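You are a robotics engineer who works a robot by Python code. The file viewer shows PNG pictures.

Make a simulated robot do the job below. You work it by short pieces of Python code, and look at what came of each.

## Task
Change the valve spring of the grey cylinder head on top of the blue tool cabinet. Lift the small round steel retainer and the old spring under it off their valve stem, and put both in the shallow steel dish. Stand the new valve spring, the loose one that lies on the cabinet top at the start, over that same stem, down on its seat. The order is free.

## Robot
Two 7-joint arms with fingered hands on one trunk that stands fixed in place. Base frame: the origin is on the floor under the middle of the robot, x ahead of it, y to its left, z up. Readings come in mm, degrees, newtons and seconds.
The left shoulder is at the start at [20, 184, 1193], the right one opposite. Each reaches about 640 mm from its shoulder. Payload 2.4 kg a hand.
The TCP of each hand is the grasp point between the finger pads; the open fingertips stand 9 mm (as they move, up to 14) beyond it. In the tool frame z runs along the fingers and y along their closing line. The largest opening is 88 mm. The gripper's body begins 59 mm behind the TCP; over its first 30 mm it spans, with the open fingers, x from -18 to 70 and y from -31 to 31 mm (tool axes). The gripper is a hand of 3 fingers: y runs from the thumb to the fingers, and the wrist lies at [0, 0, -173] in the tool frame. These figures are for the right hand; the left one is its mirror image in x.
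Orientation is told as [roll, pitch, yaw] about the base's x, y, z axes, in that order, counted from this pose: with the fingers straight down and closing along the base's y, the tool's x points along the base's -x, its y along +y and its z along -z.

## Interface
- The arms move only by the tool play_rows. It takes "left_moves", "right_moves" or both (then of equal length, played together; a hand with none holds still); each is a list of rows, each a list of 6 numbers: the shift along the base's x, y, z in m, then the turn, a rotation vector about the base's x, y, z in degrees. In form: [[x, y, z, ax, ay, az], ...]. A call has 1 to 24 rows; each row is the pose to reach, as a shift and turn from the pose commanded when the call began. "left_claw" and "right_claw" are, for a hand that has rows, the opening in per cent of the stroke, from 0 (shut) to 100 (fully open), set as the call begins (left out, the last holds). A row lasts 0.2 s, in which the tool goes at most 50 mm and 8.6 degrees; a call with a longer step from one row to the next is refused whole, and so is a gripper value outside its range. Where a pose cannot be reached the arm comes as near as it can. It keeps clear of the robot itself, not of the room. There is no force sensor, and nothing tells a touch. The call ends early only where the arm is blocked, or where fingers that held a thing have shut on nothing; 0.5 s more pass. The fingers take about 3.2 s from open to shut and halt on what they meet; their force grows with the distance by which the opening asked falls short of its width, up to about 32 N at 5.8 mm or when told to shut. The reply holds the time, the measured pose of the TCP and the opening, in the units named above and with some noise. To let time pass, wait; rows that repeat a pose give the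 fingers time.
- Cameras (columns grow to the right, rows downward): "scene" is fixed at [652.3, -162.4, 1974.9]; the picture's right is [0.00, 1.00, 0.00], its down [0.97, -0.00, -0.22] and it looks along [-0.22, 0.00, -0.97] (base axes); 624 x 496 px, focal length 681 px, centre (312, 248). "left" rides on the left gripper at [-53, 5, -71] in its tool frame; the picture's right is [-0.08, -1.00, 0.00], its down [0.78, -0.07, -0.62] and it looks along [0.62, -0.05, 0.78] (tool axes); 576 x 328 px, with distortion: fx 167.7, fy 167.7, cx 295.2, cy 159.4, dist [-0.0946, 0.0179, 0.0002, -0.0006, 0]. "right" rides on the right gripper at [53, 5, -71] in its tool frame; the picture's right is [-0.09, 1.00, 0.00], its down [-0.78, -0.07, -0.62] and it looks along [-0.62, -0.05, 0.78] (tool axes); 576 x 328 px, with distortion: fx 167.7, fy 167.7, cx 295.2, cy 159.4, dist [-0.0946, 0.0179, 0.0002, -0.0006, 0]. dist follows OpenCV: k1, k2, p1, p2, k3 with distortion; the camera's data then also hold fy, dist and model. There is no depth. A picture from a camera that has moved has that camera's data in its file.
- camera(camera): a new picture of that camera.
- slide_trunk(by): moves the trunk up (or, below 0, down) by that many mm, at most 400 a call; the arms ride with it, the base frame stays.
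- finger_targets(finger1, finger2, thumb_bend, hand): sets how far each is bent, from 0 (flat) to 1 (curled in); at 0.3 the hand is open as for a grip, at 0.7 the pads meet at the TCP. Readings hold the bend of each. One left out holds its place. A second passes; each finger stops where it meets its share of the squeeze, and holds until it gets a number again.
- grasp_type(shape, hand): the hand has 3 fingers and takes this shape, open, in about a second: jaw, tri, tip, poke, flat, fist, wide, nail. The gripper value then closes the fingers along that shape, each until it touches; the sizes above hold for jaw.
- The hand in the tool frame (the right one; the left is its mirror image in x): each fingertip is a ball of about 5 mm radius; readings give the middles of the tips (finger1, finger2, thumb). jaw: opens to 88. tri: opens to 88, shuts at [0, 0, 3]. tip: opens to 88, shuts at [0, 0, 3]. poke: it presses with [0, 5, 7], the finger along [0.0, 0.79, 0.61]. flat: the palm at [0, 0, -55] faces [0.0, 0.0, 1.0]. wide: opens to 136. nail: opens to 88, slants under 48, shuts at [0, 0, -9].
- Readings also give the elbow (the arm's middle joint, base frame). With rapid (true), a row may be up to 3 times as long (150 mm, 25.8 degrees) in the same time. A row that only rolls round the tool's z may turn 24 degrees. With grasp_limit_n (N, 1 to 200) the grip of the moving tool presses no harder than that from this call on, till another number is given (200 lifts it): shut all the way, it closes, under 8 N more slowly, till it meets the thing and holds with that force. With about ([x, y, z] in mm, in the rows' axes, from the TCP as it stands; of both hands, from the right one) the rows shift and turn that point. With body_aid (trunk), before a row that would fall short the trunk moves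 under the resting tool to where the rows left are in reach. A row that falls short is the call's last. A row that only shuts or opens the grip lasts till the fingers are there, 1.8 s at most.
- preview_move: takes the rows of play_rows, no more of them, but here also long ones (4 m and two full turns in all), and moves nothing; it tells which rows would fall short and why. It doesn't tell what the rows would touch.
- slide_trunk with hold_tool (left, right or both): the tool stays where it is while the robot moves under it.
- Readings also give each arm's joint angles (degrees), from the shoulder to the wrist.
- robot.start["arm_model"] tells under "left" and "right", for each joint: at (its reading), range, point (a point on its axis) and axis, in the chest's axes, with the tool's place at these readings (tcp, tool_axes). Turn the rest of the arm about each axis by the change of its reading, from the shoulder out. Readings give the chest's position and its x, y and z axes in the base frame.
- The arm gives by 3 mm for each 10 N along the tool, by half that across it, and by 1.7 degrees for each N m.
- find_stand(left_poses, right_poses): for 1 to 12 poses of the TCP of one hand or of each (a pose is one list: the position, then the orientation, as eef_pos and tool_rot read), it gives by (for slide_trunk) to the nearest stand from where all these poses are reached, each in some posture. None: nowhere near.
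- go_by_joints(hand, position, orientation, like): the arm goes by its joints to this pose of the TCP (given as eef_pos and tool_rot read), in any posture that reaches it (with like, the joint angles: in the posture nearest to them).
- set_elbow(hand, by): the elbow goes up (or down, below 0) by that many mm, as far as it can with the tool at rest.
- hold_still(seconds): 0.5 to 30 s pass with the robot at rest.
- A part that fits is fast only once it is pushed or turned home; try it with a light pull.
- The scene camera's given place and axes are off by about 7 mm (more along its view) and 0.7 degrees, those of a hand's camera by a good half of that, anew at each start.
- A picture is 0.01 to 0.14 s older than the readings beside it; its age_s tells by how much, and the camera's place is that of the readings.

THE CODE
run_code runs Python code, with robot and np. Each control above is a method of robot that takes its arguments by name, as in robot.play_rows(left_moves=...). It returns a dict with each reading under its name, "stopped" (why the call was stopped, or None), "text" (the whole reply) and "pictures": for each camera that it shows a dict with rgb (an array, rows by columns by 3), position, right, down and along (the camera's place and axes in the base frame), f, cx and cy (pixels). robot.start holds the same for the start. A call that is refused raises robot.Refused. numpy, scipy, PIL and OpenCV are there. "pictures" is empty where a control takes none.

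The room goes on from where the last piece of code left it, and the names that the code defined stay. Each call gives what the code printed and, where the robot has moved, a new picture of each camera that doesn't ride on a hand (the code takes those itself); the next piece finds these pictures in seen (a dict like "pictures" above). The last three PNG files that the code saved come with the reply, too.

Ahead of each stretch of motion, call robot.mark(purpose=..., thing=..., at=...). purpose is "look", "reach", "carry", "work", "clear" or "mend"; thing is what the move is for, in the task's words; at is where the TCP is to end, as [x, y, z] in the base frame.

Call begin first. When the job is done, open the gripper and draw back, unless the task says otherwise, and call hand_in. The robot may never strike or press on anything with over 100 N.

Request:
begin()

```text
The code runs in /workdir/runs/start0.
time_s: 0.0
left_eef_pos: [324.9, -22.3, 1281.4]
left_tool_rot: [0.1, 0.0, 0.0]
left_grip_width: 87.4
left_shape: jaw
left_bend: [0.3, 0.3, 0.3]
left_fingertips: [[-8.2, 48.5, 3.4], [8.2, 48.6, 2.1], [-0.1, -49.9, 3.6]]
left_joint angles: [133.5, -9.3, 82.0, 37.8, 129.7, 114.0, -37.2]
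left_elbow: [191.5, 119.1, 1348.7]
right_eef_pos: [267.1, -321.8, 1259.9]
right_tool_rot: [0.0, -0.1, 0.0]
right_grip_width: 88.0
right_shape: jaw
right_bend: [0.3, 0.3, 0.3]
right_fingertips: [[7.9, 49.0, 3.9], [-8.1, 49.0, 3.9], [0.0, -49.7, 3.0]]
right_joint angles: [169.6, -0.9, -35.4, 86.5, 6.8, -85.6, -125.4]
right_elbow: [84.8, -196.2, 1422.7]
trunk travel left (down, up): [-406.0, 424.0]
chest position: [0.5, 0.4, 1191.8]
chest axes: [[1.0, 0.0, -0.0002], [0.0, 1.0, 0.0001], [0.0002, -0.0001, 1.0]]
at 0 s; pictures: scene
```

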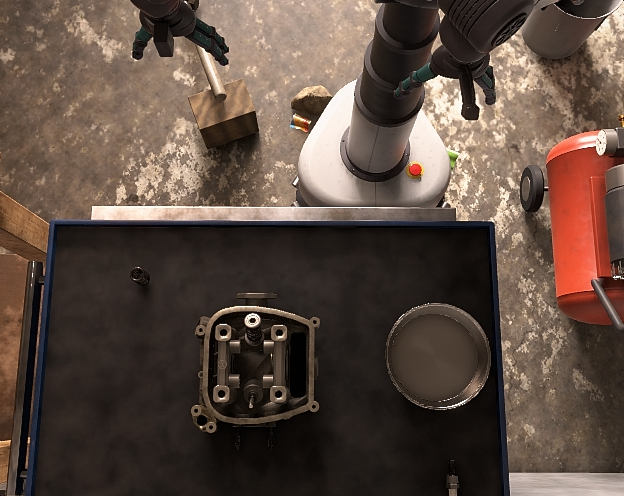

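```python
from PIL import Image
import cv2, json
print(robot.start.keys())
print(json.dumps(robot.start['arm_model'], default=str))
s=robot.camera(camera='scene')
p=s['pictures']['scene']
print({k:v for k,v in p.items() if k!='rgb'})
im=Image.fromarray(p['rgb'])
im.crop((110,250,350,470)).resize((1200,1100),Image.LANCZOS).save('a.png')
for c in ['left','right']:
    q=robot.camera(camera=c)['pictures'][c]
    print({k:v for k,v in q.items() if k!='rgb'})
    Image.fromarray(q['rgb']).resize((1152,656),Image.LANCZOS).save(c+'.png')
```

```text
dict_keys(['stopped', 'text', 'time_s', 'left_eef_pos', 'left_tool_rot', 'left_grip_width', 'left_shape', 'left_bend', 'left_fingertips', 'left_joint angles', 'left_elbow', 'right_eef_pos', 'right_tool_rot', 'right_grip_width', 'right_shape', 'right_bend', 'right_fingertips', 'right_joint angles', 'right_elbow', 'trunk travel left (down, up)', 'chest position', 'chest axes', 'pictures', 'arm_model'])
{"left": {"at": [133.49, -9.32, 82.02, 37.83, 129.68, 114.02, -37.23], "range": [[-66.0, 170.0], [-23.0, 147.0], [-147.0, 147.0], [2.0, 144.0], [-164.0, 164.0], [-115.0, 115.0], [-172.0, 172.0]], "point": [[19.7, 123.3, 0.2], [19.7, 184.4, 0.2], [71.1, 172.8, 49.0], [190.4, 120.1, 157.2], [241.4, 86.4, 201.2], [324.4, -22.8, 262.4], [324.4, -22.8, 207.4]], "axis": [[0.0, -1.0, 0.0001], [-0.6884, 0.0001, 0.7253], [-0.7158, 0.1618, -0.6793], [0.698, 0.137, -0.7028], [-0.5527, 0.7272, -0.4072], [0.7961, 0.6051, 0.0001], [-0.0002, 0.0, 1.0]], "slides": [false, false, false, false, false, false, false], "tcp": [324.4, -22.8, 89.3], "tool_axes": [[-1.0, -0.0001, -0.0002], [-0.0001, 1.0, 0.0], [0.0002, 0.0, -1.0]]}, "right": {"at": [169.6, -0.93, -35.43, 86.46, 6.8, -85.57, -125.35], "range": [[-66.0, 170.0], [-23.0, 147.0], [-147.0, 147.0],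 [2.0, 144.0], [-164.0, 164.0], [-115.0, 115.0], [-172.0, 172.0]], "point": [[19.7, -123.1, 0.2], [19.7, -184.2, 0.3], [32.7, -183.0, 70.8], [83.9, -195.5, 231.9], [144.8, -234.9, 252.4], [266.8, -321.7, 240.9], [266.8, -321.7, 185.9]], "axis": [[0.0, -1.0, 0.0001], [0.9836, 0.0, -0.1803], [0.1803, 0.0163, 0.9835], [0.5679, 0.8147, -0.1176], [0.8127, -0.5776, -0.0767], [-0.5793, -0.8151, -0.0005], [0.0007, 0.0, -1.0]], "slides": [false, false, false, false, false, false, false], "tcp": [266.9, -321.7, 67.8], "tool_axes": [[-1.0, 0.0008, -0.0007], [0.0008, 1.0, 0.0], [0.0007, 0.0, -1.0]]}}
{'position': array([ 652.3, -162.4, 1974.9]), 'right': array([0.0021, 1.    , 0.    ]), 'down': array([ 0.9747, -0.0021, -0.2236]), 'along': array([-2.236e-01,  5.000e-04, -9.747e-01]), 'f': 681.4, 'cx': 312.0, 'cy': 248.0, 'age_s': 0.057}
{'position': array([ 377.3,  -18.5, 1353. ]), 'right': array([ 8.560e-02, -9.963e-01, -7.000e-04]), 'down': array([-0.7795, -0.0673,  0.6228]), 'along': array([-0.6206, -0.0527, -0.7824]), 'f': 167.7, 'cx': 295.2, 'cy': 159.4, 'fy': 167.7, 'dist': array([-0.0946,  0.0179,  0.0002, -0.0006,  0.    ]), 'model': 'radial', 'age_s': 0.02}
{'position': array([ 213.6, -316.7, 1330.9]), 'right': array([8.670e-02, 9.962e-01, 6.000e-04]), 'down': array([ 0.7807, -0.0683,  0.6211]), 'along': array([ 0.6188, -0.0533, -0.7837]), 'f': 167.7, 'cx': 295.2, 'cy': 159.4, 'fy': 167.7, 'dist': array([-0.0946,  0.0179,  0.0002, -0.0006,  0.    ]), 'model': 'radial', 'age_s': 0.029}
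at 0 s; pictures: a.png, left.png, right.png
```

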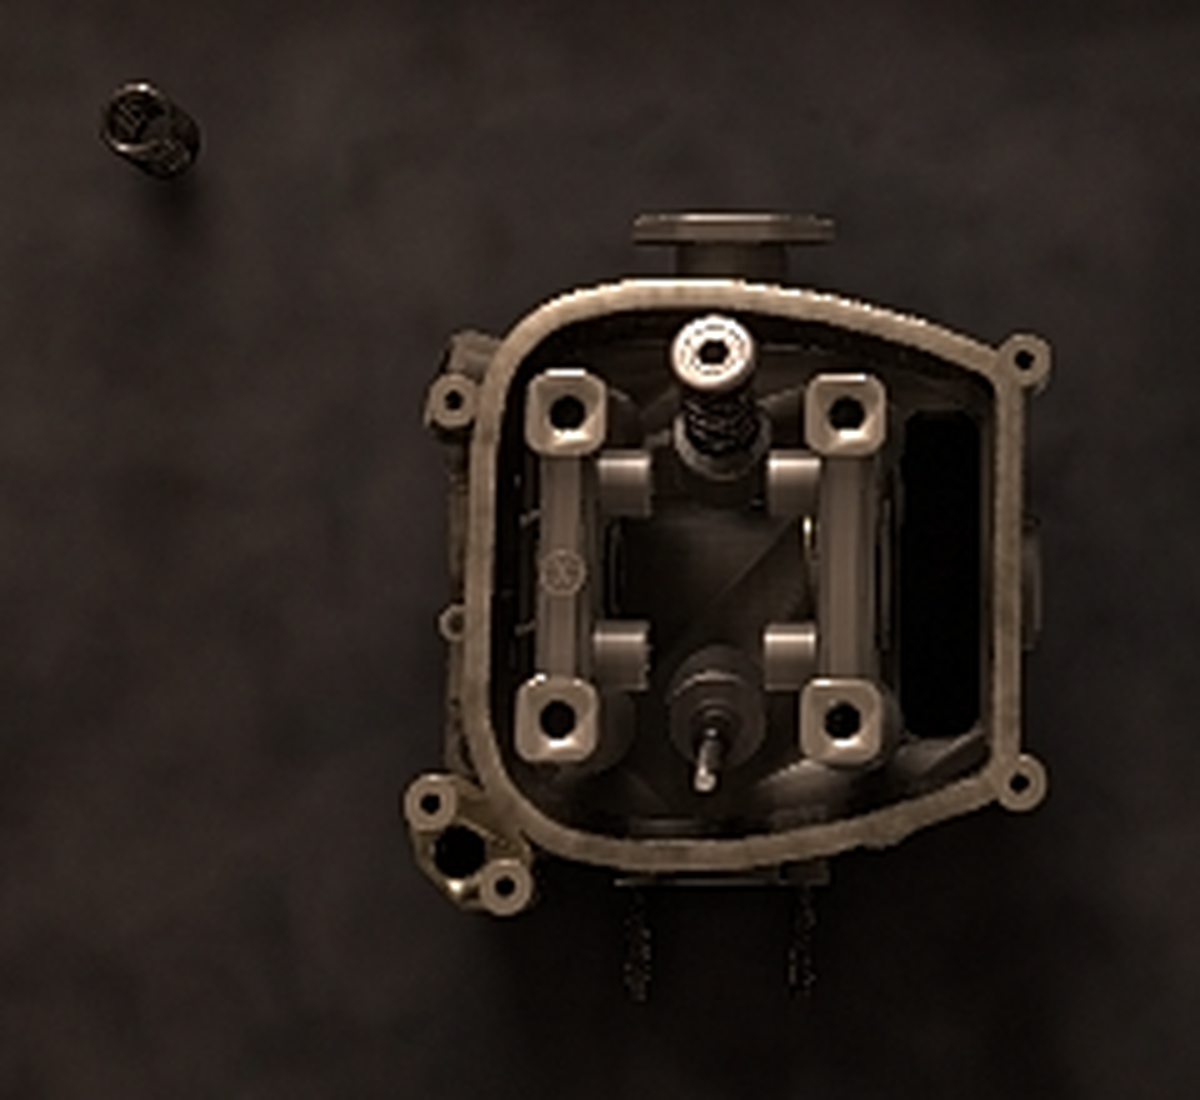

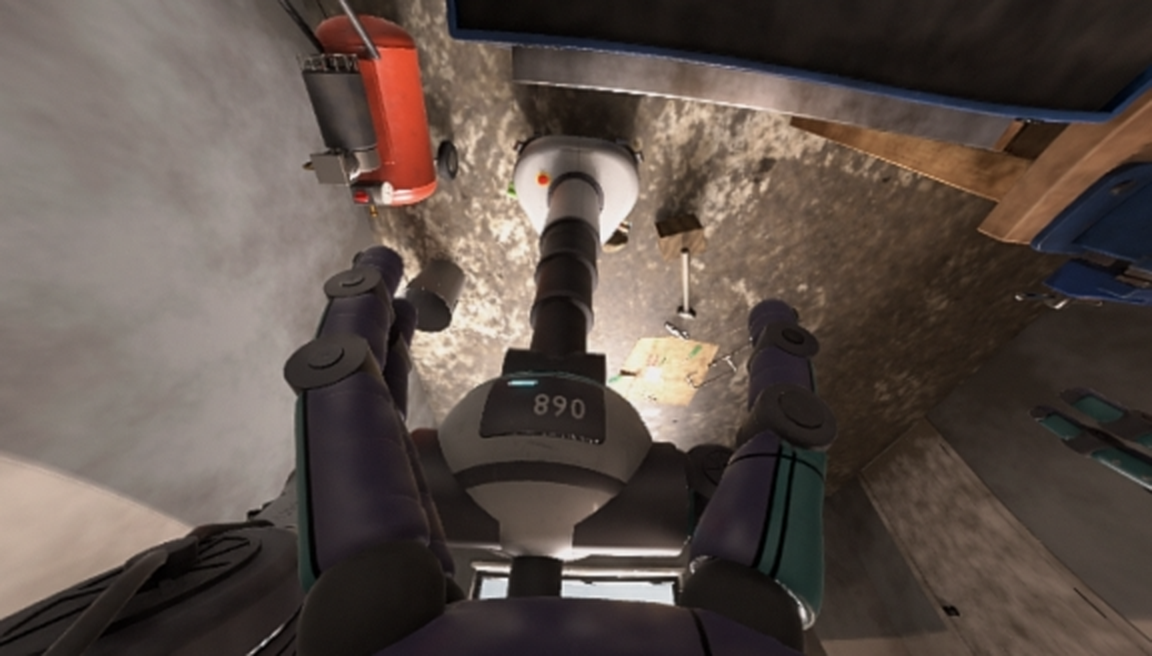

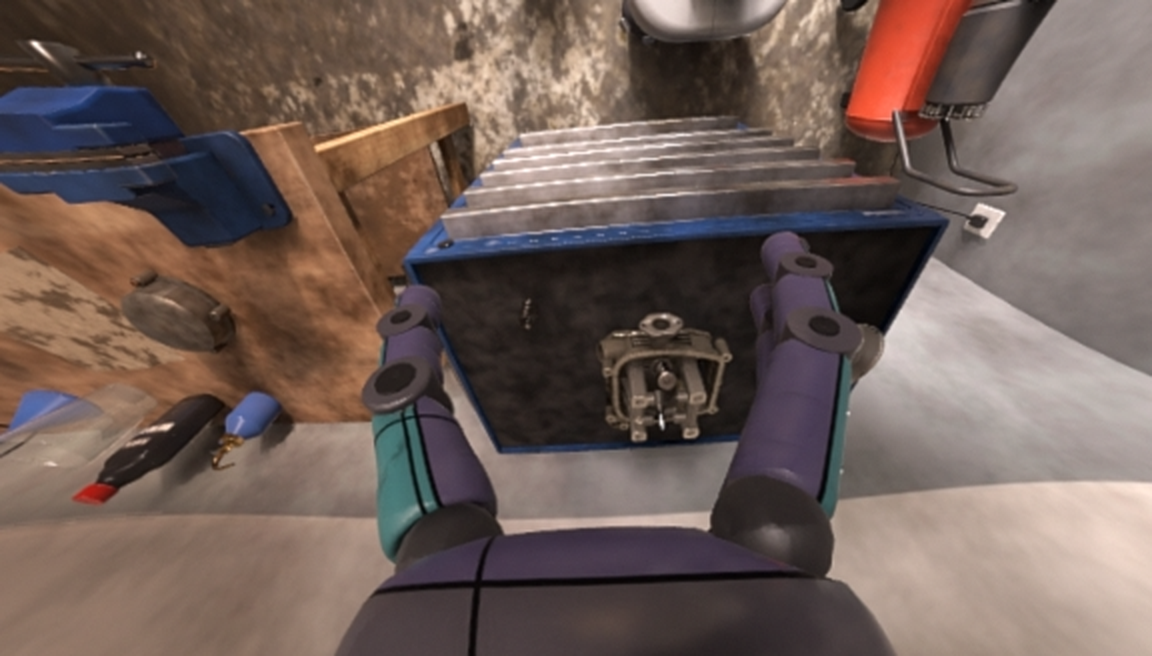

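```python
from scipy.spatial.transform import Rotation as Rot
def grab(c,n=6):
    ps=[robot.camera(camera=c)['pictures'][c] for _ in range(n)]
    p=dict(ps[-1])
    p['rgb']=np.mean([q['rgb'].astype(np.float32) for q in ps],0)
    for k in ['position','right','down','along']:
        p[k]=np.mean([q[k] for q in ps],0)
    return p
def camR(p):
    M=np.stack([p['right'],p['down'],p['along']],1)
    u,s,vt=np.linalg.svd(M); return u@vt
def ray(p,uv):
    K=np.array([[p['f'],0,p['cx']],[0,p.get('fy',p['f']),p['cy']],[0,0,1.]])
    d=p.get('dist',None)
    if d is None: d=np.zeros(5)
    xy=cv2.undistortPointsIter(np.array([[uv]],float),K,np.array(d,float),None,None,(3,100,1e-9))[0,0]
    v=camR(p)@np.array([xy[0],xy[1],1.]); return np.array(p['position'],float),v/np.linalg.norm(v)
def proj(p,X):
    X=np.atleast_2d(np.array(X,float))
    c=(X-p['position'])@camR(p)
    x=c[:,0]/c[:,2];y=c[:,1]/c[:,2]
    d=p.get('dist',None)
    if d is not None:
        r2=x*x+y*y;k=1+d[0]*r2+d[1]*r2*r2+d[4]*r2**3
        x,y=x*k+2*d[2]*x*y+d[3]*(r2+2*x*x), y*k+d[2]*(r2+2*y*y)+2*d[3]*x*y
    return np.stack([p['f']*x+p['cx'],p.get('fy',p['f'])*y+p['cy']],1)
def tri(obs):
    A=np.zeros((3,3));b=np.zeros(3)
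    rs=[ray(p,uv) for p,uv in obs]
    for o,v in rs:
        M=np.eye(3)-np.outer(v,v);A+=M;b+=M@o
    X=np.linalg.solve(A,b)
    return X,[float(np.linalg.norm(np.cross(X-o,v))) for o,v in rs]
def onz(p,uv,z):
    o,v=ray(p,uv);return o+v*(z-o[2])/v[2]
from PIL import ImageDraw
def zoom(p,box,k,name,gamma=0.7,grid=10,pts=None,lines=None):
    x0,y0,x1,y1=box
    a=(np.clip(p['rgb'][y0:y1,x0:x1]/255.,0,1)**gamma*255).astype(np.float32)
    a=cv2.resize(a,None,fx=k,fy=k,interpolation=cv2.INTER_CUBIC)
    im=Image.fromarray(np.clip(a,0,255).astype(np.uint8));d=ImageDraw.Draw(im)
    T=lambda u,v:((u-x0+.5)*k,(v-y0+.5)*k)
    if grid:
        for u in range((x0//grid+1)*grid,x1,grid):
            X,_=T(u,0);d.line([X,0,X,8],fill=(255,255,0));d.text((X+2,8),str(u),fill=(255,255,0))
            for v in range((y0//grid+1)*grid,y1,grid):
                X,Y=T(u,v);d.ellipse([X-1,Y-1,X+1,Y+1],fill=(0,255,255))
        for v in range((y0//grid+1)*grid,y1,grid):
            _,Y=T(0,v);d.line([0,Y,8,Y],fill=(255,255,0));d.text((10,Y-5),str(v),fill=(255,255,0))
    if pts is not None:
        for u,v in pts:
            X,Y=T(u,v);d.ellipse([X-2,Y-2,X+2,Y+2],fill=(255,0,0))
    if lines is not None:
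        for L in lines:
            d.line([T(u,v) for u,v in L],fill=(0,255,0))
    im.save(name)
S0=grab('scene',12);R0=grab('right',12);L0=grab('left',4)
zoom(S0,(185,285,325,455),7,'a.png')
zoom(R0,(250,140,380,235),9,'b.png')
zoom(S0,(120,255,165,300),20,'c.png',gamma=0.5,grid=5)
```

```text
at 0 s; pictures: a.png, b.png, c.png
```

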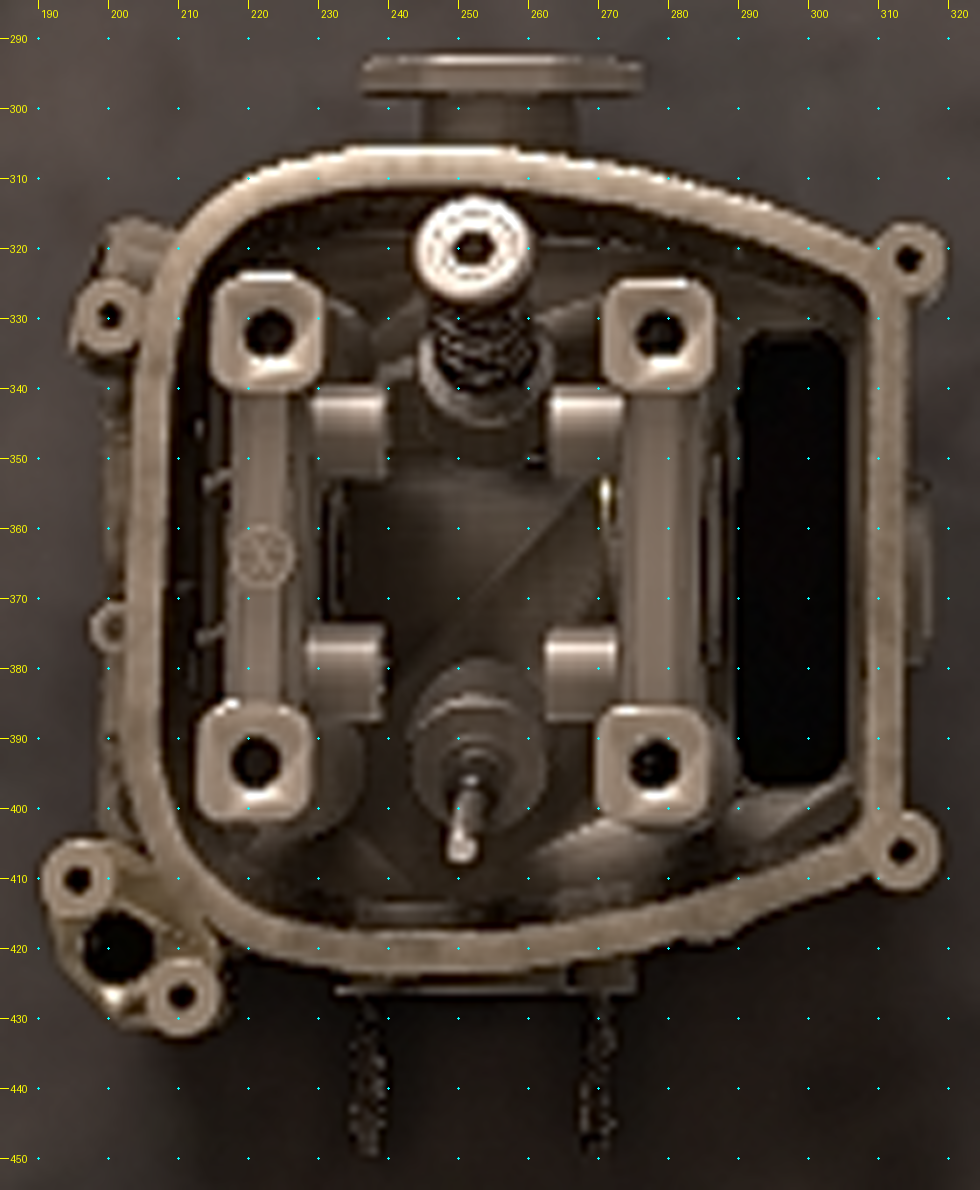

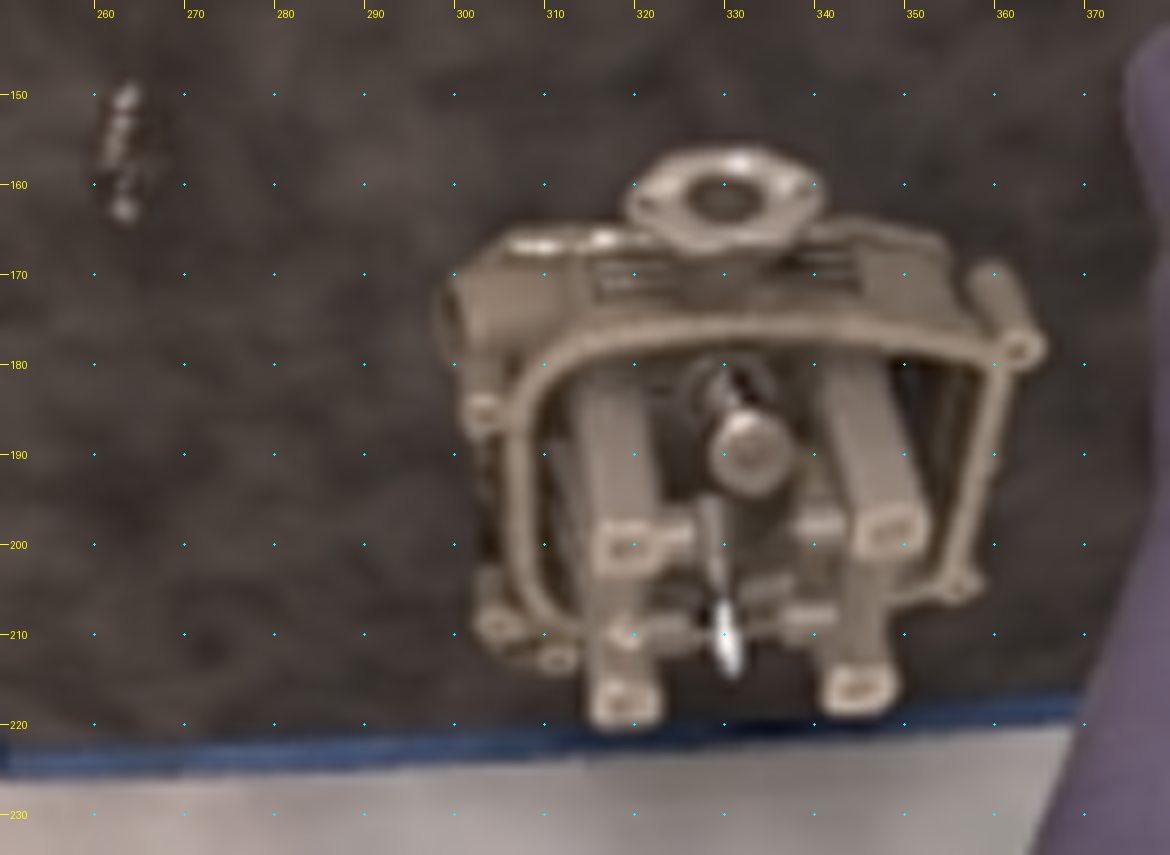

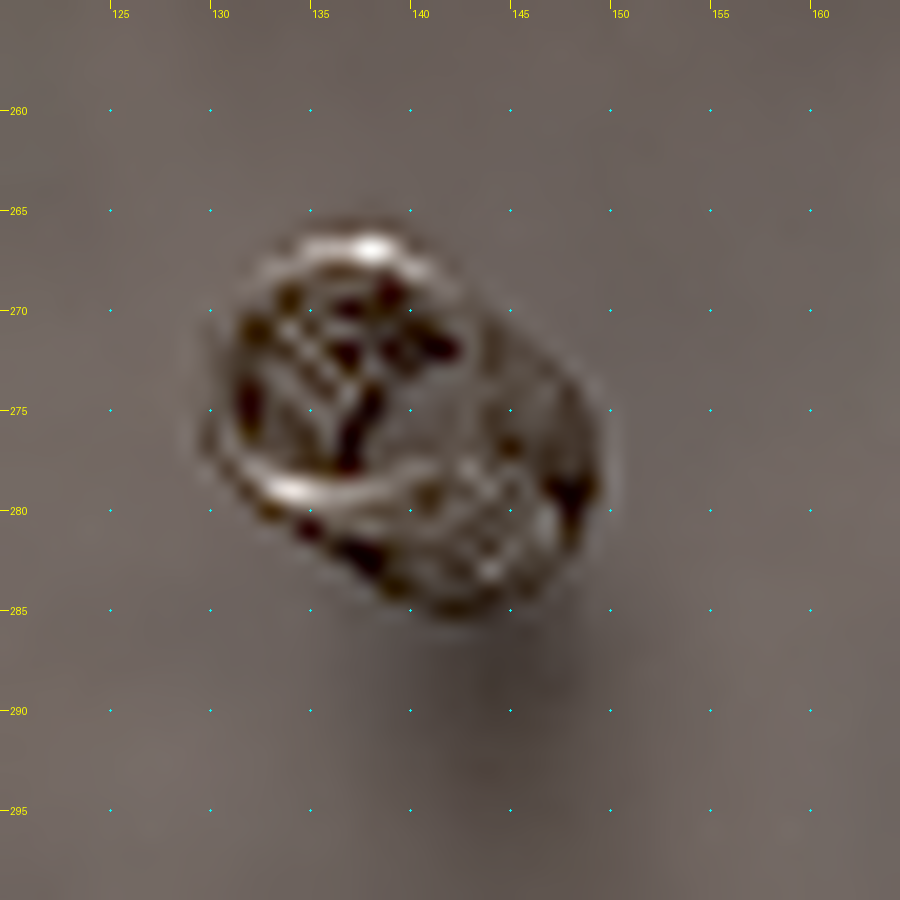

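```python
F0={'ret':((252.2,319.8),(333,189.8)),
'pNR':((223,332),(319,200.2)),'pNL':((278.7,332),(348.8,198.6)),'pFR':((221,393.5),(319,217.7)),'pFL':((278,393.3),(345,216)),
'eNL':((314.2,321.4),(362.6,178.2)),'eFL':((313.4,406),(356,204.5)),'eNR':((200.3,329.6),(303,185.6)),'eFR1':((195.7,410.2),(304.8,209)),'eFR2':((210.5,426.8),(311.5,212.8)),
'stem2':((250.5,406),(331,214)),
'sprtop':((137,273),(264,160.7)),'sprbot':((142.5,278.5),(264,152)),
'cabNR':((50,221),(202.5,130.5)),'cabNL':((494,223),(473.5,108))}
for k,(a,b) in F0.items():
    X,e=tri([(S0,a),(R0,b)]);print(k,X.round(1),np.round(e,1))
zoom(S0,(370,285,510,496),5,'a.png')
zoom(R0,(250,140,280,170),30,'b.png',gamma=0.5,grid=5)
zoom(S0,(232,305,272,355),20,'c.png',gamma=0.7,grid=5)
```

```text
ret [ 540.8 -246.4 1049.5] [3. 3.]
pNR [ 558.6 -283.5 1065.4] [2.8 2.8]
pNL [ 559.1 -208.8 1066.2] [2.4 2.4]
pFR [ 638.6 -283.5 1065.5] [2.3 2.3]
pFL [ 638.9 -209.3 1065.2] [2.6 2.6]
eNL [ 539.7 -161.7 1017.3] [2.8 2.8]
eFL [ 655.3 -162.8 1017.2] [2.4 2.4]
eNR [ 550.4 -321.6 1019.9] [3.1 3.1]
eFR1 [ 660.  -323.2 1018.7] [2. 2.]
eFR2 [ 682.  -302.5 1019.1] [2.2 2.2]
stem2 [ 654.7 -245.9 1045.6] [1.8 1.8]
sprtop [ 466.7 -415.7 1006.9] [0.7 0.7]
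sprbot [ 467.4 -419.4  967.8] [2.9 2.9]
cabNR [ 382.  -556.5  980.7] [1.1 1.1]
cabNL [382.2 117.4 958.4] [2.5 2.5]
at 0 s; pictures: a.png, b.png, c.png
```

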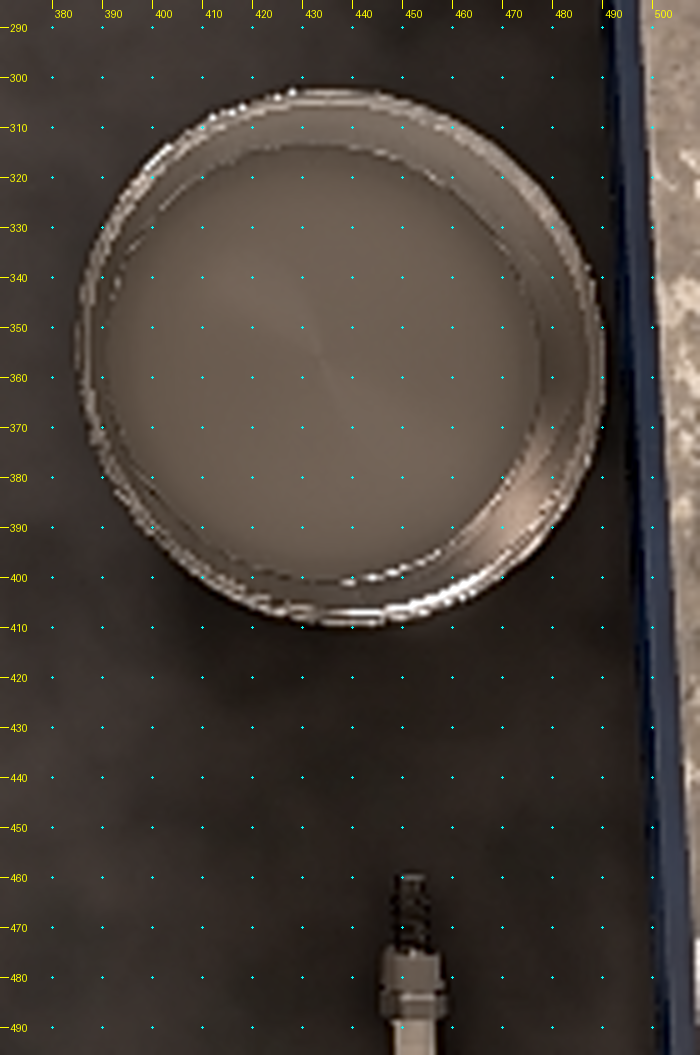

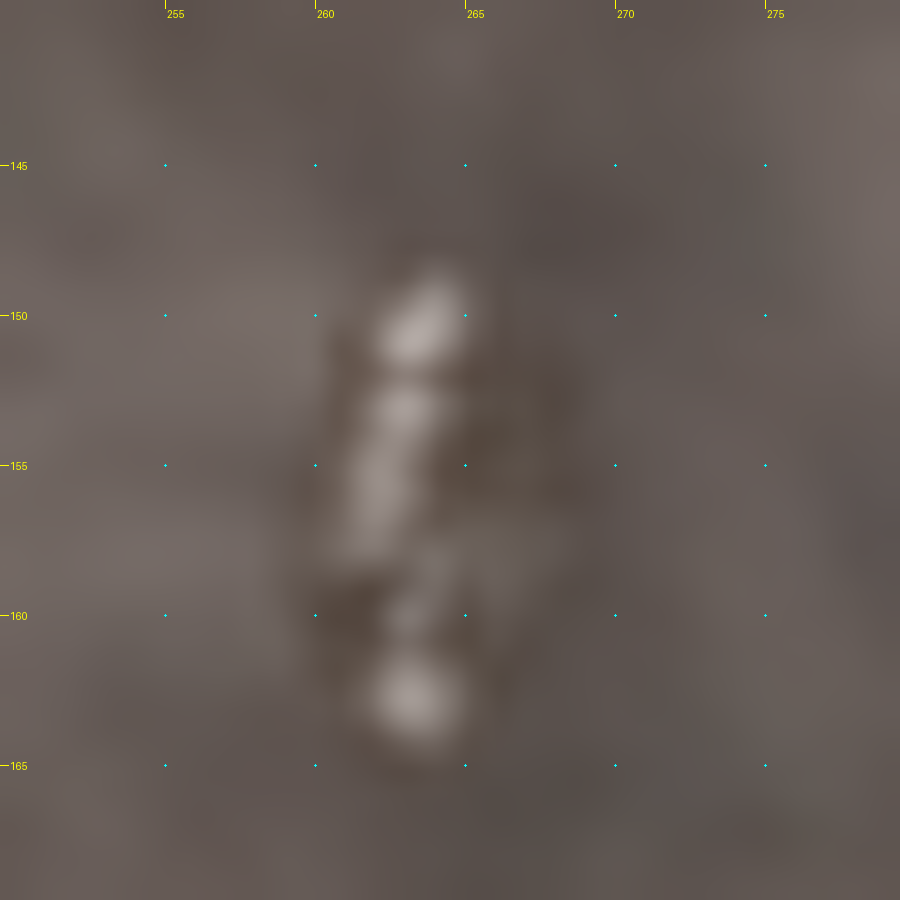

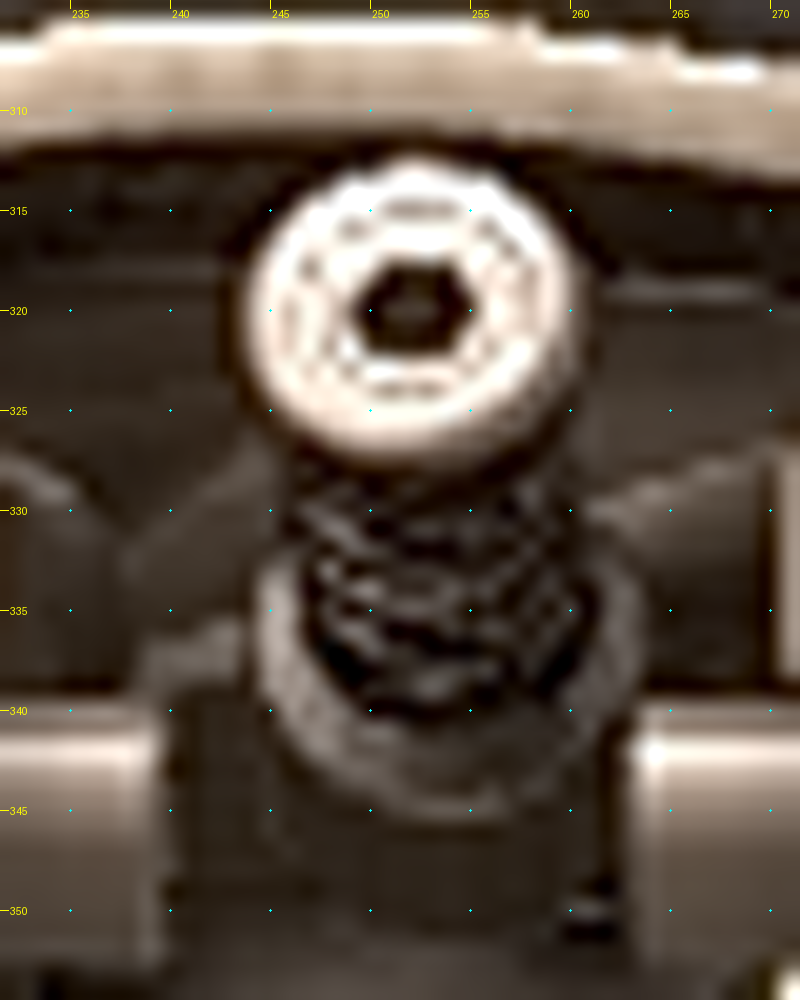

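```python
print(tri([(S0,(253.8,336.5)),(R0,(330.7,183.7))]))
zoom(R0,(170,100,450,328),4,'a.png',grid=20)
zoom(S0,(110,0,250,90),8,'b.png')
zoom(S0,(380,10,520,130),8,'c.png')
```

```text
(array([ 559.46434922, -246.10365688, 1011.24360062]), [1.9617332355620711, 1.9617332355621617])
at 0 s; pictures: a.png, b.png, c.png
```

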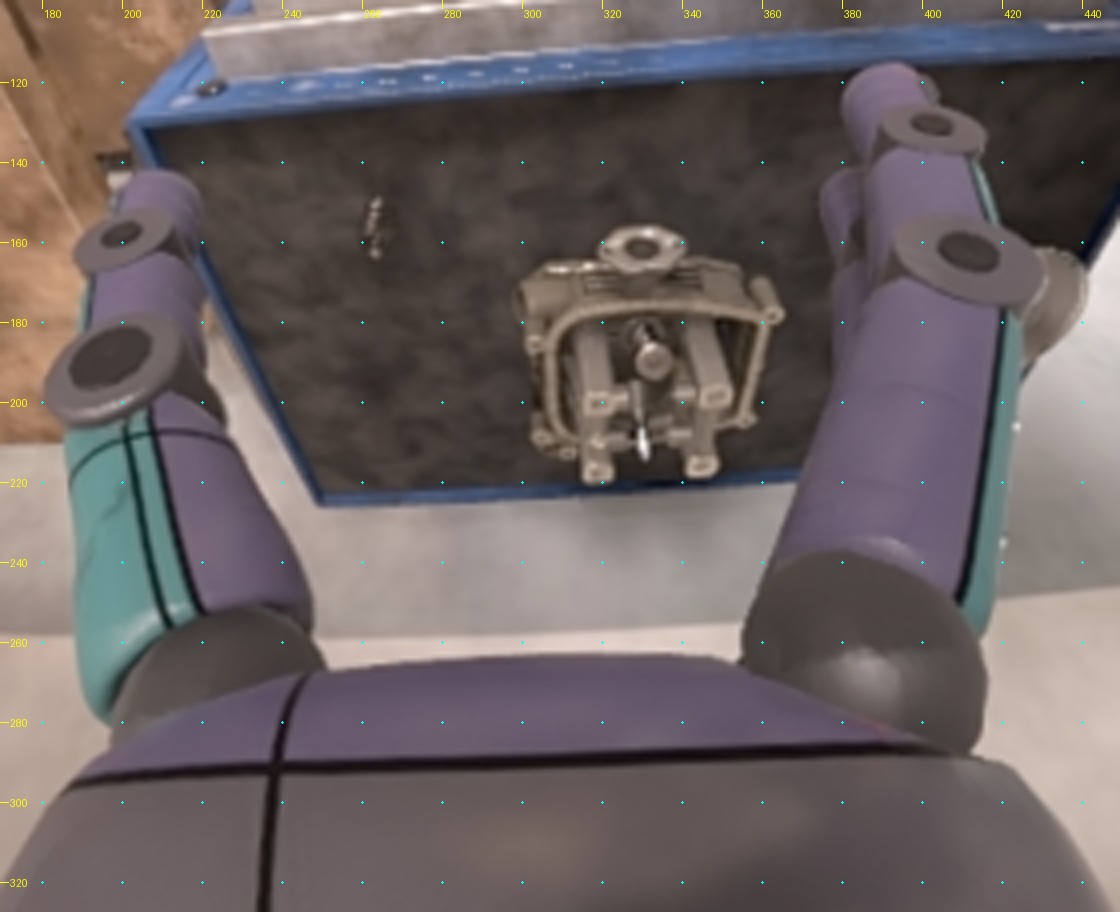

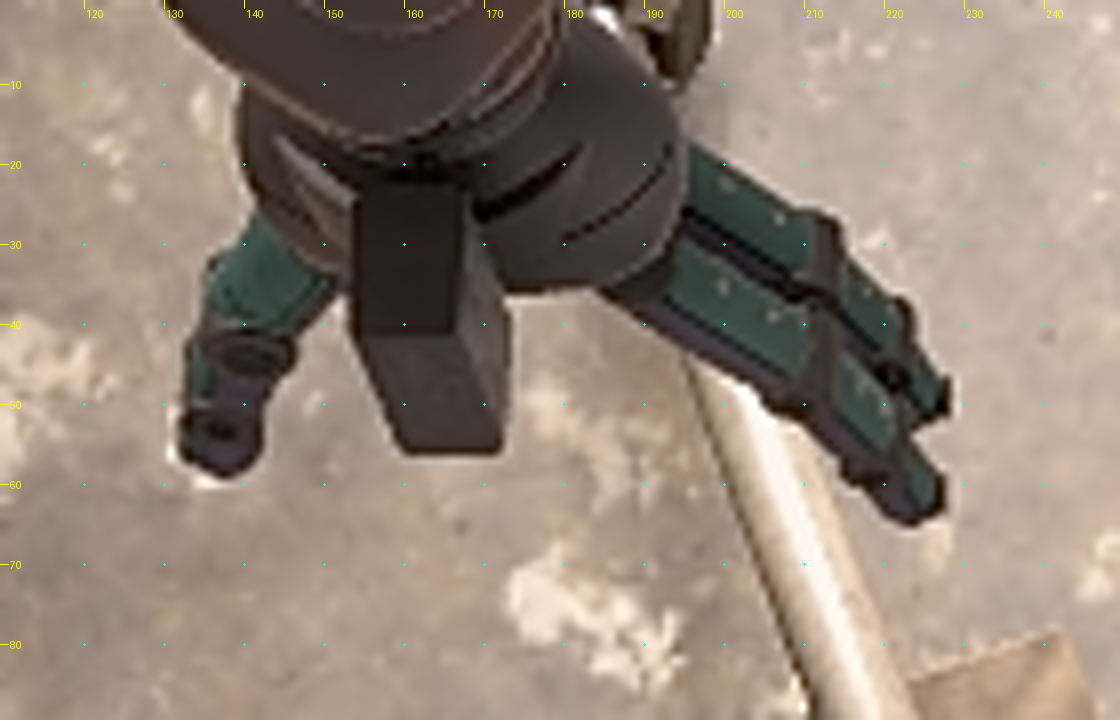

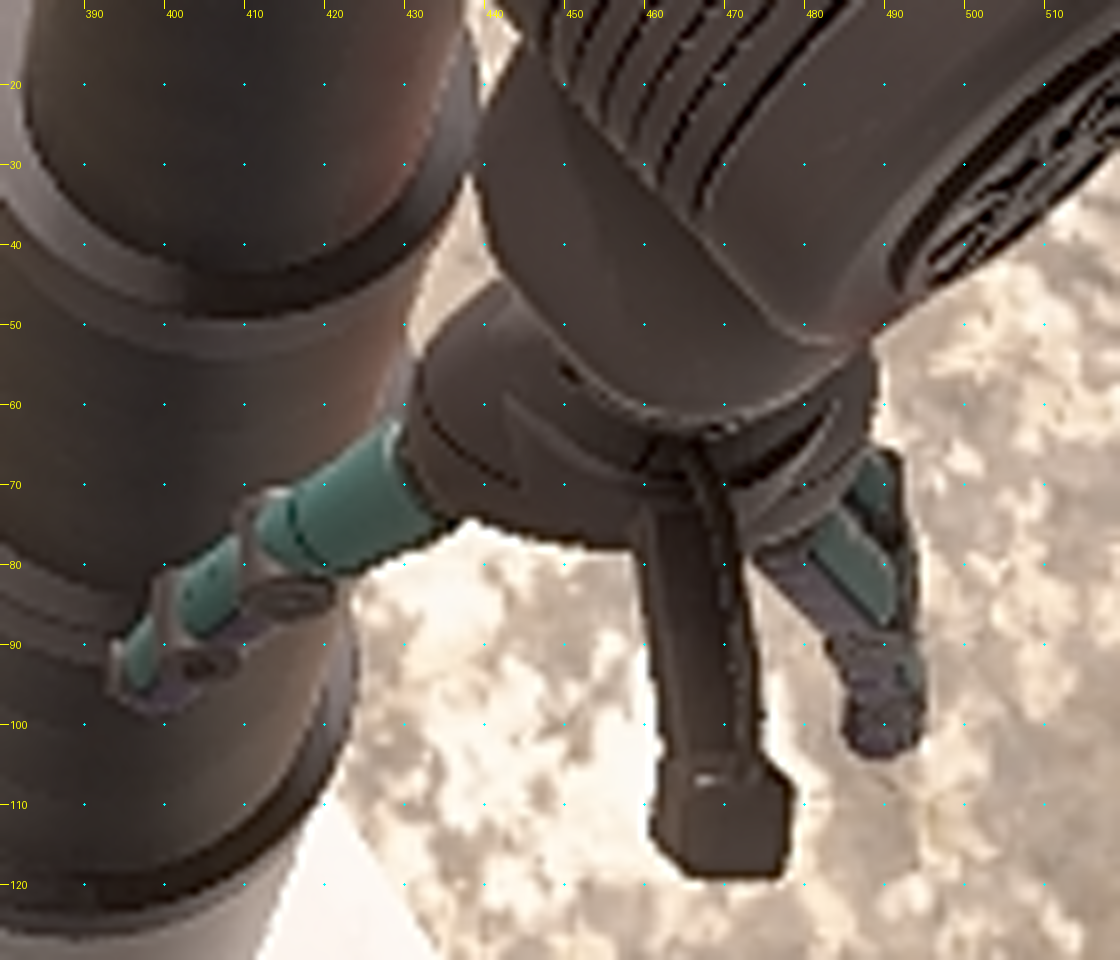

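```python
R_base=np.diag([-1.,1,-1])
def rpy2R(r): return Rot.from_euler('xyz',r,degrees=True).as_matrix()@R_base
def R2rpy(R): return Rot.from_matrix(R@R_base).as_euler('xyz',degrees=True)
st=robot.start
P0=np.array(st['right_eef_pos']);Rr0=rpy2R(st['right_tool_rot'])
def toolx(p,uv,x,P,R):
    o,v=ray(p,uv);o=R.T@(o-P);v=R.T@v;return o+v*(x-o[0])/v[0]
for n,uv,x in [('th dist',(200,158),7),('th mid',(197,188.5),8.5),('th base',(224,280),0),('f1 dist',(402.7,130.3),14),('f1 mid',(412,162.3),15),('f1 base',(386,268),10),('f1 tip',(392,126),8),('th tip',(208,152),0)]:
    print(n,toolx(R0,uv,x,P0,Rr0).round(1))
print(proj(R0,P0+np.array(st['right_fingertips'])@Rr0.T))
AM=st['arm_model']['right']
q0=np.array(AM['at']);rng=np.array(AM['range']);pts=np.array(AM['point']);axs=np.array(AM['axis'])
def fk(q,chest=np.array([0.5,0.4,1191.8])):
    R=np.eye(3);t=np.zeros(3);J=[]
    for i in range(7):
        J.append(R@pts[i]+t+chest)
        Ri=Rot.from_rotvec(axs[i]/np.linalg.norm(axs[i])*np.radians(q[i]-q0[i])).as_matrix()
        ti=pts[i]-Ri@pts[i]
        t=R@ti+t;R=R@Ri
    return R@np.array(AM['tcp'])+t+chest,R@np.array(AM['tool_axes']).T,np.array(J)
print(fk(q0))
for e in [2,10,20,30,40,50,60]:
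    q=q0.copy();q[3]=e;J=fk(q)[2];print(e,np.linalg.norm(J[5]-J[1]))
for z in [965,970]:
    print(onz(S0,(434,357.3),z),onz(S0,(478,357.3),z),onz(S0,(434,313.5),z))
for z in [985,990,995]:
    print(onz(S0,(437.7,356),z),onz(S0,(490.7,357),z))
```

```text
th dist [  7.  -47.5  -5.6]
th mid [  8.5 -37.5 -28.2]
th base [  0.  -20.1 -57.1]
f1 dist [14.  51.3 -4.9]
f1 mid [ 15.   42.3 -28.4]
f1 base [ 10.   22.2 -58.4]
f1 tip [ 8.  54.9 10.5]
th tip [  0.  -52.8   9.9]
[[386.66534004 132.67200168]
 [380.04269366 156.9627018 ]
 [208.19299341 158.63421381]]
(array([ 267.4, -321.3, 1259.6]), array([[-1.e+00,  8.e-04,  7.e-04],
       [ 8.e-04,  1.e+00,  0.e+00],
       [-7.e-04,  0.e+00, -1.e+00]]), array([[  20.2, -122.7, 1192. ],
       [  20.2, -183.8, 1192.1],
       [  33.2, -182.6, 1262.6],
       [  84.4, -195.1, 1423.7],
       [ 145.3, -234.5, 1444.2],
       [ 267.3, -321.3, 1432.7],
       [ 267.3, -321.3, 1377.7]]))
2 460.8579869199549
10 462.8339872716367
20 462.1378918589552
30 457.93013583200195
40 450.24289622336806
50 439.13497307435324
60 424.6913690389995
[585.4721984   16.68033108 965.        ] [585.60956711  81.21196625 965.        ] [520.99288117  19.3991828  965.        ]
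[585.80306186  15.793707   970.        ] [585.93975046  80.005847   970.        ] [521.64298078  18.49909772 970.        ]
[584.95700896  18.53314195 985.        ] [586.54240385  94.67074426 985.        ]
[585.29715944  17.61924589 990.        ] [586.87454647  93.37227601 990.        ]
[585.63730991  16.70534983 995.        ] [587.20668909  92.07380776 995.        ]
at 0 s; pictures: none, as the robot has not moved
```

```python
from scipy.spatial.transform import Slerp
def readpose(n=8):
    rs=[robot.camera(camera='right') for _ in range(n)]
    return rs
r=robot.camera(camera='right');print(r.keys());print(r['text'])
def stemR(u,lean):
    u=np.array(u,float);u/=np.linalg.norm(u)
    l=np.array([0,1.,0]);l-=u*(l@u);l/=np.linalg.norm(l)
    f=np.cross(l,u);L=np.radians(lean)
    z=-u*np.cos(L)-l*np.sin(L);x=l*np.cos(L)-u*np.sin(L)
    return np.stack([x,f,z],1)
def tiltR(az,tilt,top=False):
    R=Rot.from_euler('z',az,degrees=True).as_matrix()@Rot.from_euler('y',-tilt,degrees=True).as_matrix()@R_base
    return R@np.diag([-1.,-1,1]) if top else R
cmdP=P0.copy();cmdR=rpy2R([0,0,0])
def rows_of(poses):
    return [list(map(float,np.r_[(np.array(P)-cmdP)/1000,Rot.from_matrix(R@cmdR.T).as_rotvec(degrees=True)])) for P,R in poses]
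a=np.radians(26);u=np.array([-np.sin(a),0,np.cos(a)])
ret=np.array([540.8,-246.4,1049.5]);Rg=stemR(u,18);G=ret-7*u
print(np.linalg.det(Rg),R2rpy(Rg))
plan=[(G+55*u,Rg),(G,Rg),(G+55*u,Rg),([545,-110,1085],tiltR(5,30,True)),([565,5,992],tiltR(19,55,True)),([545,0,1060],tiltR(19,50,True)),([480,-250,1110],stemR(u,0)),([460,-413,1060],tiltR(-27,18)),([466,-417,1000],tiltR(-27,18)),([460,-413,1060],tiltR(-27,18)),(G+55*u,Rg),(G,Rg)]
r=robot.preview_move(right_moves=rows_of(plan));print(r['text'])
print(tri([(S0,(268,346.3)),(R0,(341,197.8))]),tri([(S0,(235,346.3)),(R0,(324.5,198.8))]))
```

```text
dict_keys(['stopped', 'text', 'taken', 'pictures'])
taken
0.9999999999999999 [ 27.15022062 -16.12552419 -98.10642127]
right hand would fall short: row 4 (row 4: the arm would meet the other arm; short by 29.0 mm and 19.0 degrees; another posture of the arm reaches the last pose; with body_aid the robot looks for a place from which the rows are in reach)
right fingertips at the last pose, as now bent (base frame): [[591.0, -240.0, 1059.0], [589.0, -255.0, 1064.0], [500.0, -247.0, 1019.0]]
(array([ 576.40413898, -223.65177292, 1048.69259767]), [2.102124146312674, 2.102124146312768]) (array([ 576.09689424, -267.95449084, 1048.75011411]), [1.8145815083362256, 1.8145815083361856])
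at 0 s; pictures: scene
```

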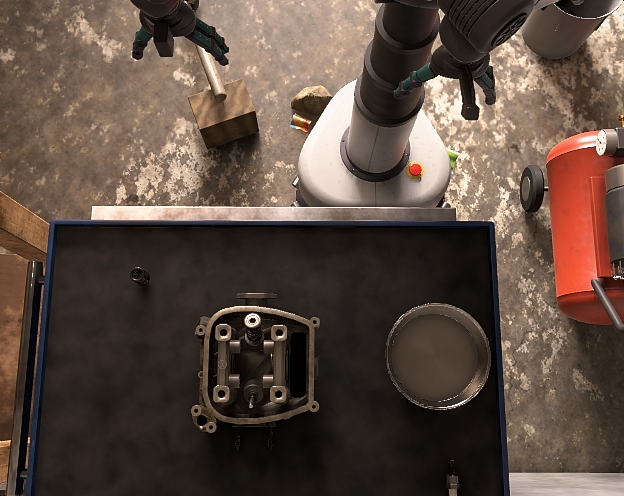

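```python
for sh in [[0,0.08,0,0,0,0],[0,0.12,0,0,0,0],[-0.02,0.16,0,0,0,0]]:
    r=robot.preview_move(right_moves=rows_of(plan),left_moves=[sh]*len(plan));print(sh,r['text'])
print(r.keys())
```

```text
[0, 0.08, 0, 0, 0, 0] every row is in reach
left fingertips at the last pose, as now bent (base frame): [[333.0, 106.0, 1279.0], [317.0, 106.0, 1279.0], [325.0, 7.0, 1279.0]]
right fingertips at the last pose, as now bent (base frame): [[591.0, -240.0, 1059.0], [589.0, -255.0, 1064.0], [500.0, -247.0, 1019.0]]
[0, 0.12, 0, 0, 0, 0] every row is in reach
left fingertips at the last pose, as now bent (base frame): [[333.0, 146.0, 1279.0], [317.0, 146.0, 1279.0], [325.0, 47.0, 1279.0]]
right fingertips at the last pose, as now bent (base frame): [[591.0, -240.0, 1059.0], [589.0, -255.0, 1064.0], [500.0, -247.0, 1019.0]]
[-0.02, 0.16, 0, 0, 0, 0] every row is in reach
left fingertips at the last pose, as now bent (base frame): [[313.0, 186.0, 1279.0], [297.0, 186.0, 1279.0], [305.0, 87.0, 1279.0]]
right fingertips at the last pose, as now bent (base frame): [[591.0, -240.0, 1059.0], [589.0, -255.0, 1064.0], [500.0, -247.0, 1019.0]]
dict_keys(['stopped', 'text', 'every row is in reach', 'left fingertips at the last pose, as now bent (base frame)', 'right fingertips at the last pose, as now bent (base frame)', 'pictures'])
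at 0 s; pictures: scene
```

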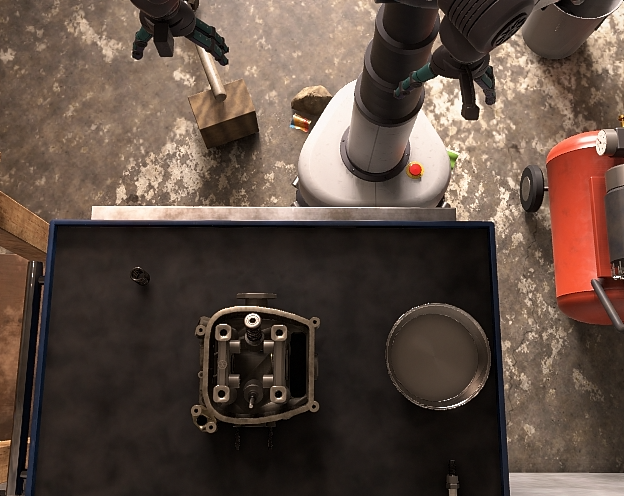

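```python
from scipy.interpolate import PchipInterpolator
from scipy.spatial.transform import RotationSpline
def path(wps,step=35,astep=7.5,ease=True,start=None):
    W=[start or (cmdP,cmdR)]+[(np.array(P,float),R) for P,R in wps]
    d=[0]
    for (Pa,Ra),(Pb,Rb) in zip(W[:-1],W[1:]):
        d.append(d[-1]+max(np.linalg.norm(Pb-Pa)/step,np.degrees(Rot.from_matrix(Rb@Ra.T).magnitude())/astep,1e-3))
    d=np.array(d)
    fp=PchipInterpolator(d,np.array([w[0] for w in W]));fr=Slerp(d,Rot.from_matrix([w[1] for w in W]))
    ts=np.linspace(0,d[-1],800);PP=fp(ts);RR=fr(ts)
    c=np.r_[0,np.cumsum(np.maximum(np.linalg.norm(np.diff(PP,axis=0),axis=1)/step,np.degrees((RR[1:]*RR[:-1].inv()).magnitude())/astep))]
    n=int(np.ceil(c[-1]+(1 if ease else 0)));w=np.ones(n)
    if ease and n>=3: w[0]=w[-1]=0.5
    s=np.cumsum(w)/w.sum()*c[-1];t=np.clip(np.interp(s,c,ts),0,d[-1])
    return [(fp(x),fr(x).as_matrix()) for x in t]
def show(r):
    for k in ['stopped','time_s','right_eef_pos','right_tool_rot','right_grip_width','right_bend','right_fingertips','right_joint angles','right_elbow','chest position']:
        print(k,r.get(k))
def play(poses,**kw):
    global cmdP,cmdR,last
    r=robot.play_rows(right_moves=rows_of(poses),**kw)
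    cmdP,cmdR=np.array(poses[-1][0],float),poses[-1][1].copy()
    last=r;show(r);print('cmd',cmdP.round(1),R2rpy(cmdR).round(1))
    if r['stopped']: print(r['text'])
    return r
V={}
def view(name,n=10):
    p=grab('right',n);p['tips']=np.array(last['right_fingertips']);p['P']=np.array(last['right_eef_pos']);p['R']=rpy2R(last['right_tool_rot']);V[name]=p;return p
R0['tips']=np.array(st['right_fingertips']);R0['P']=P0;R0['R']=Rr0;V['v0']=R0
R1=Slerp([0,1],Rot.from_matrix([cmdR,Rg]))(0.5).as_matrix()
ps=path([([465,-268,1150],R1)]);n=len(ps);print(n)
e=(1-np.cos(np.pi*np.arange(1,n+1)/n))/2
lm=[[0,0.13*float(x),0,0,0,0] for x in e]
pv=robot.preview_move(right_moves=rows_of(ps),left_moves=lm);print(pv['text'])
if 'every row is in reach' in pv['text']:
    robot.mark(purpose='reach',thing='old valve spring with its retainer',at=[float(x) for x in G])
    r=play(ps,left_moves=lm,right_claw=65)
    print(r['left_eef_pos'])
    p=view('v1');zoom(p,(150,40,450,270),4,'a.png',grid=20)
```

```text
8
every row is in reach
left fingertips at the last pose, as now bent (base frame): [[333.0, 156.0, 1279.0], [317.0, 156.0, 1279.0], [325.0, 57.0, 1279.0]]
right fingertips at the last pose, as now bent (base frame): [[495.0, -228.0, 1152.0], [506.0, -240.0, 1156.0], [431.0, -303.0, 1139.0]]
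stopped None
time_s 2.1
right_eef_pos [465.4, -267.5, 1150.5]
right_tool_rot [9.9, -14.1, -47.7]
right_grip_width 55.1
right_bend [0.44, 0.44, 0.46]
right_fingertips [[7.6, 34.1, 4.3], [-8.3, 34.3, 3.7], [0.7, -35.1, 2.9]]
right_joint angles [131.6, -7.9, -35.7, 62.8, 36.3, -62.4, -72.6]
right_elbow [212.9, -166.3, 1338.1]
chest position [0.1, 0.2, 1193.7]
cmd [ 465. -268. 1150.] [  9.6 -14.1 -47.3]
[325.9, 107.5, 1281.3]
at 2 s; pictures: scene, a.png
```

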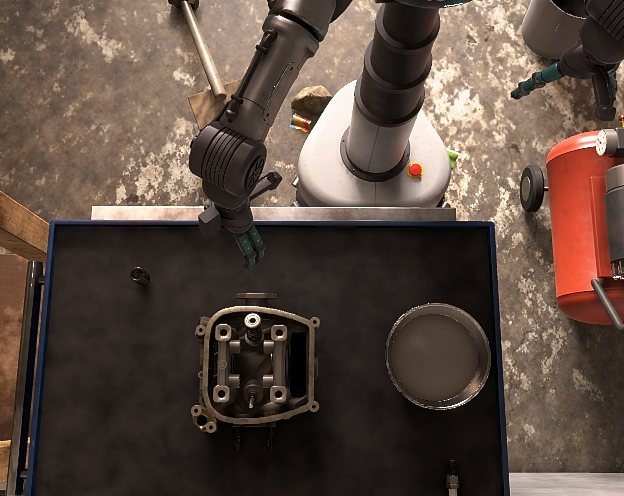

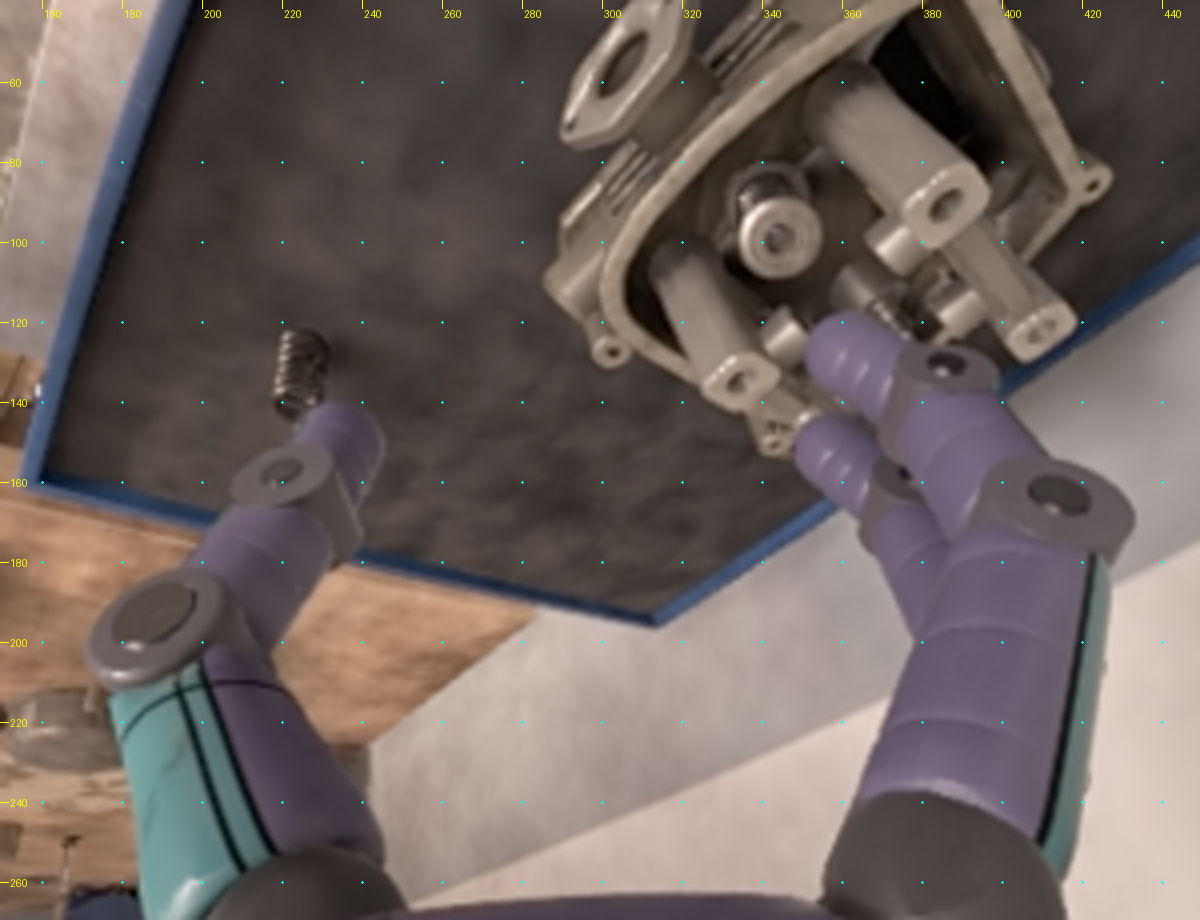

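```python
p=V['v1']
zoom(p,(280,0,440,165),7,'a.png',grid=10)
zoom(p,(320,72,400,145),14,'b.png',grid=5)
zoom(p,(200,112,255,175),16,'c.png',grid=5)
```

```text
at 2 s; pictures: a.png, b.png, c.png
```

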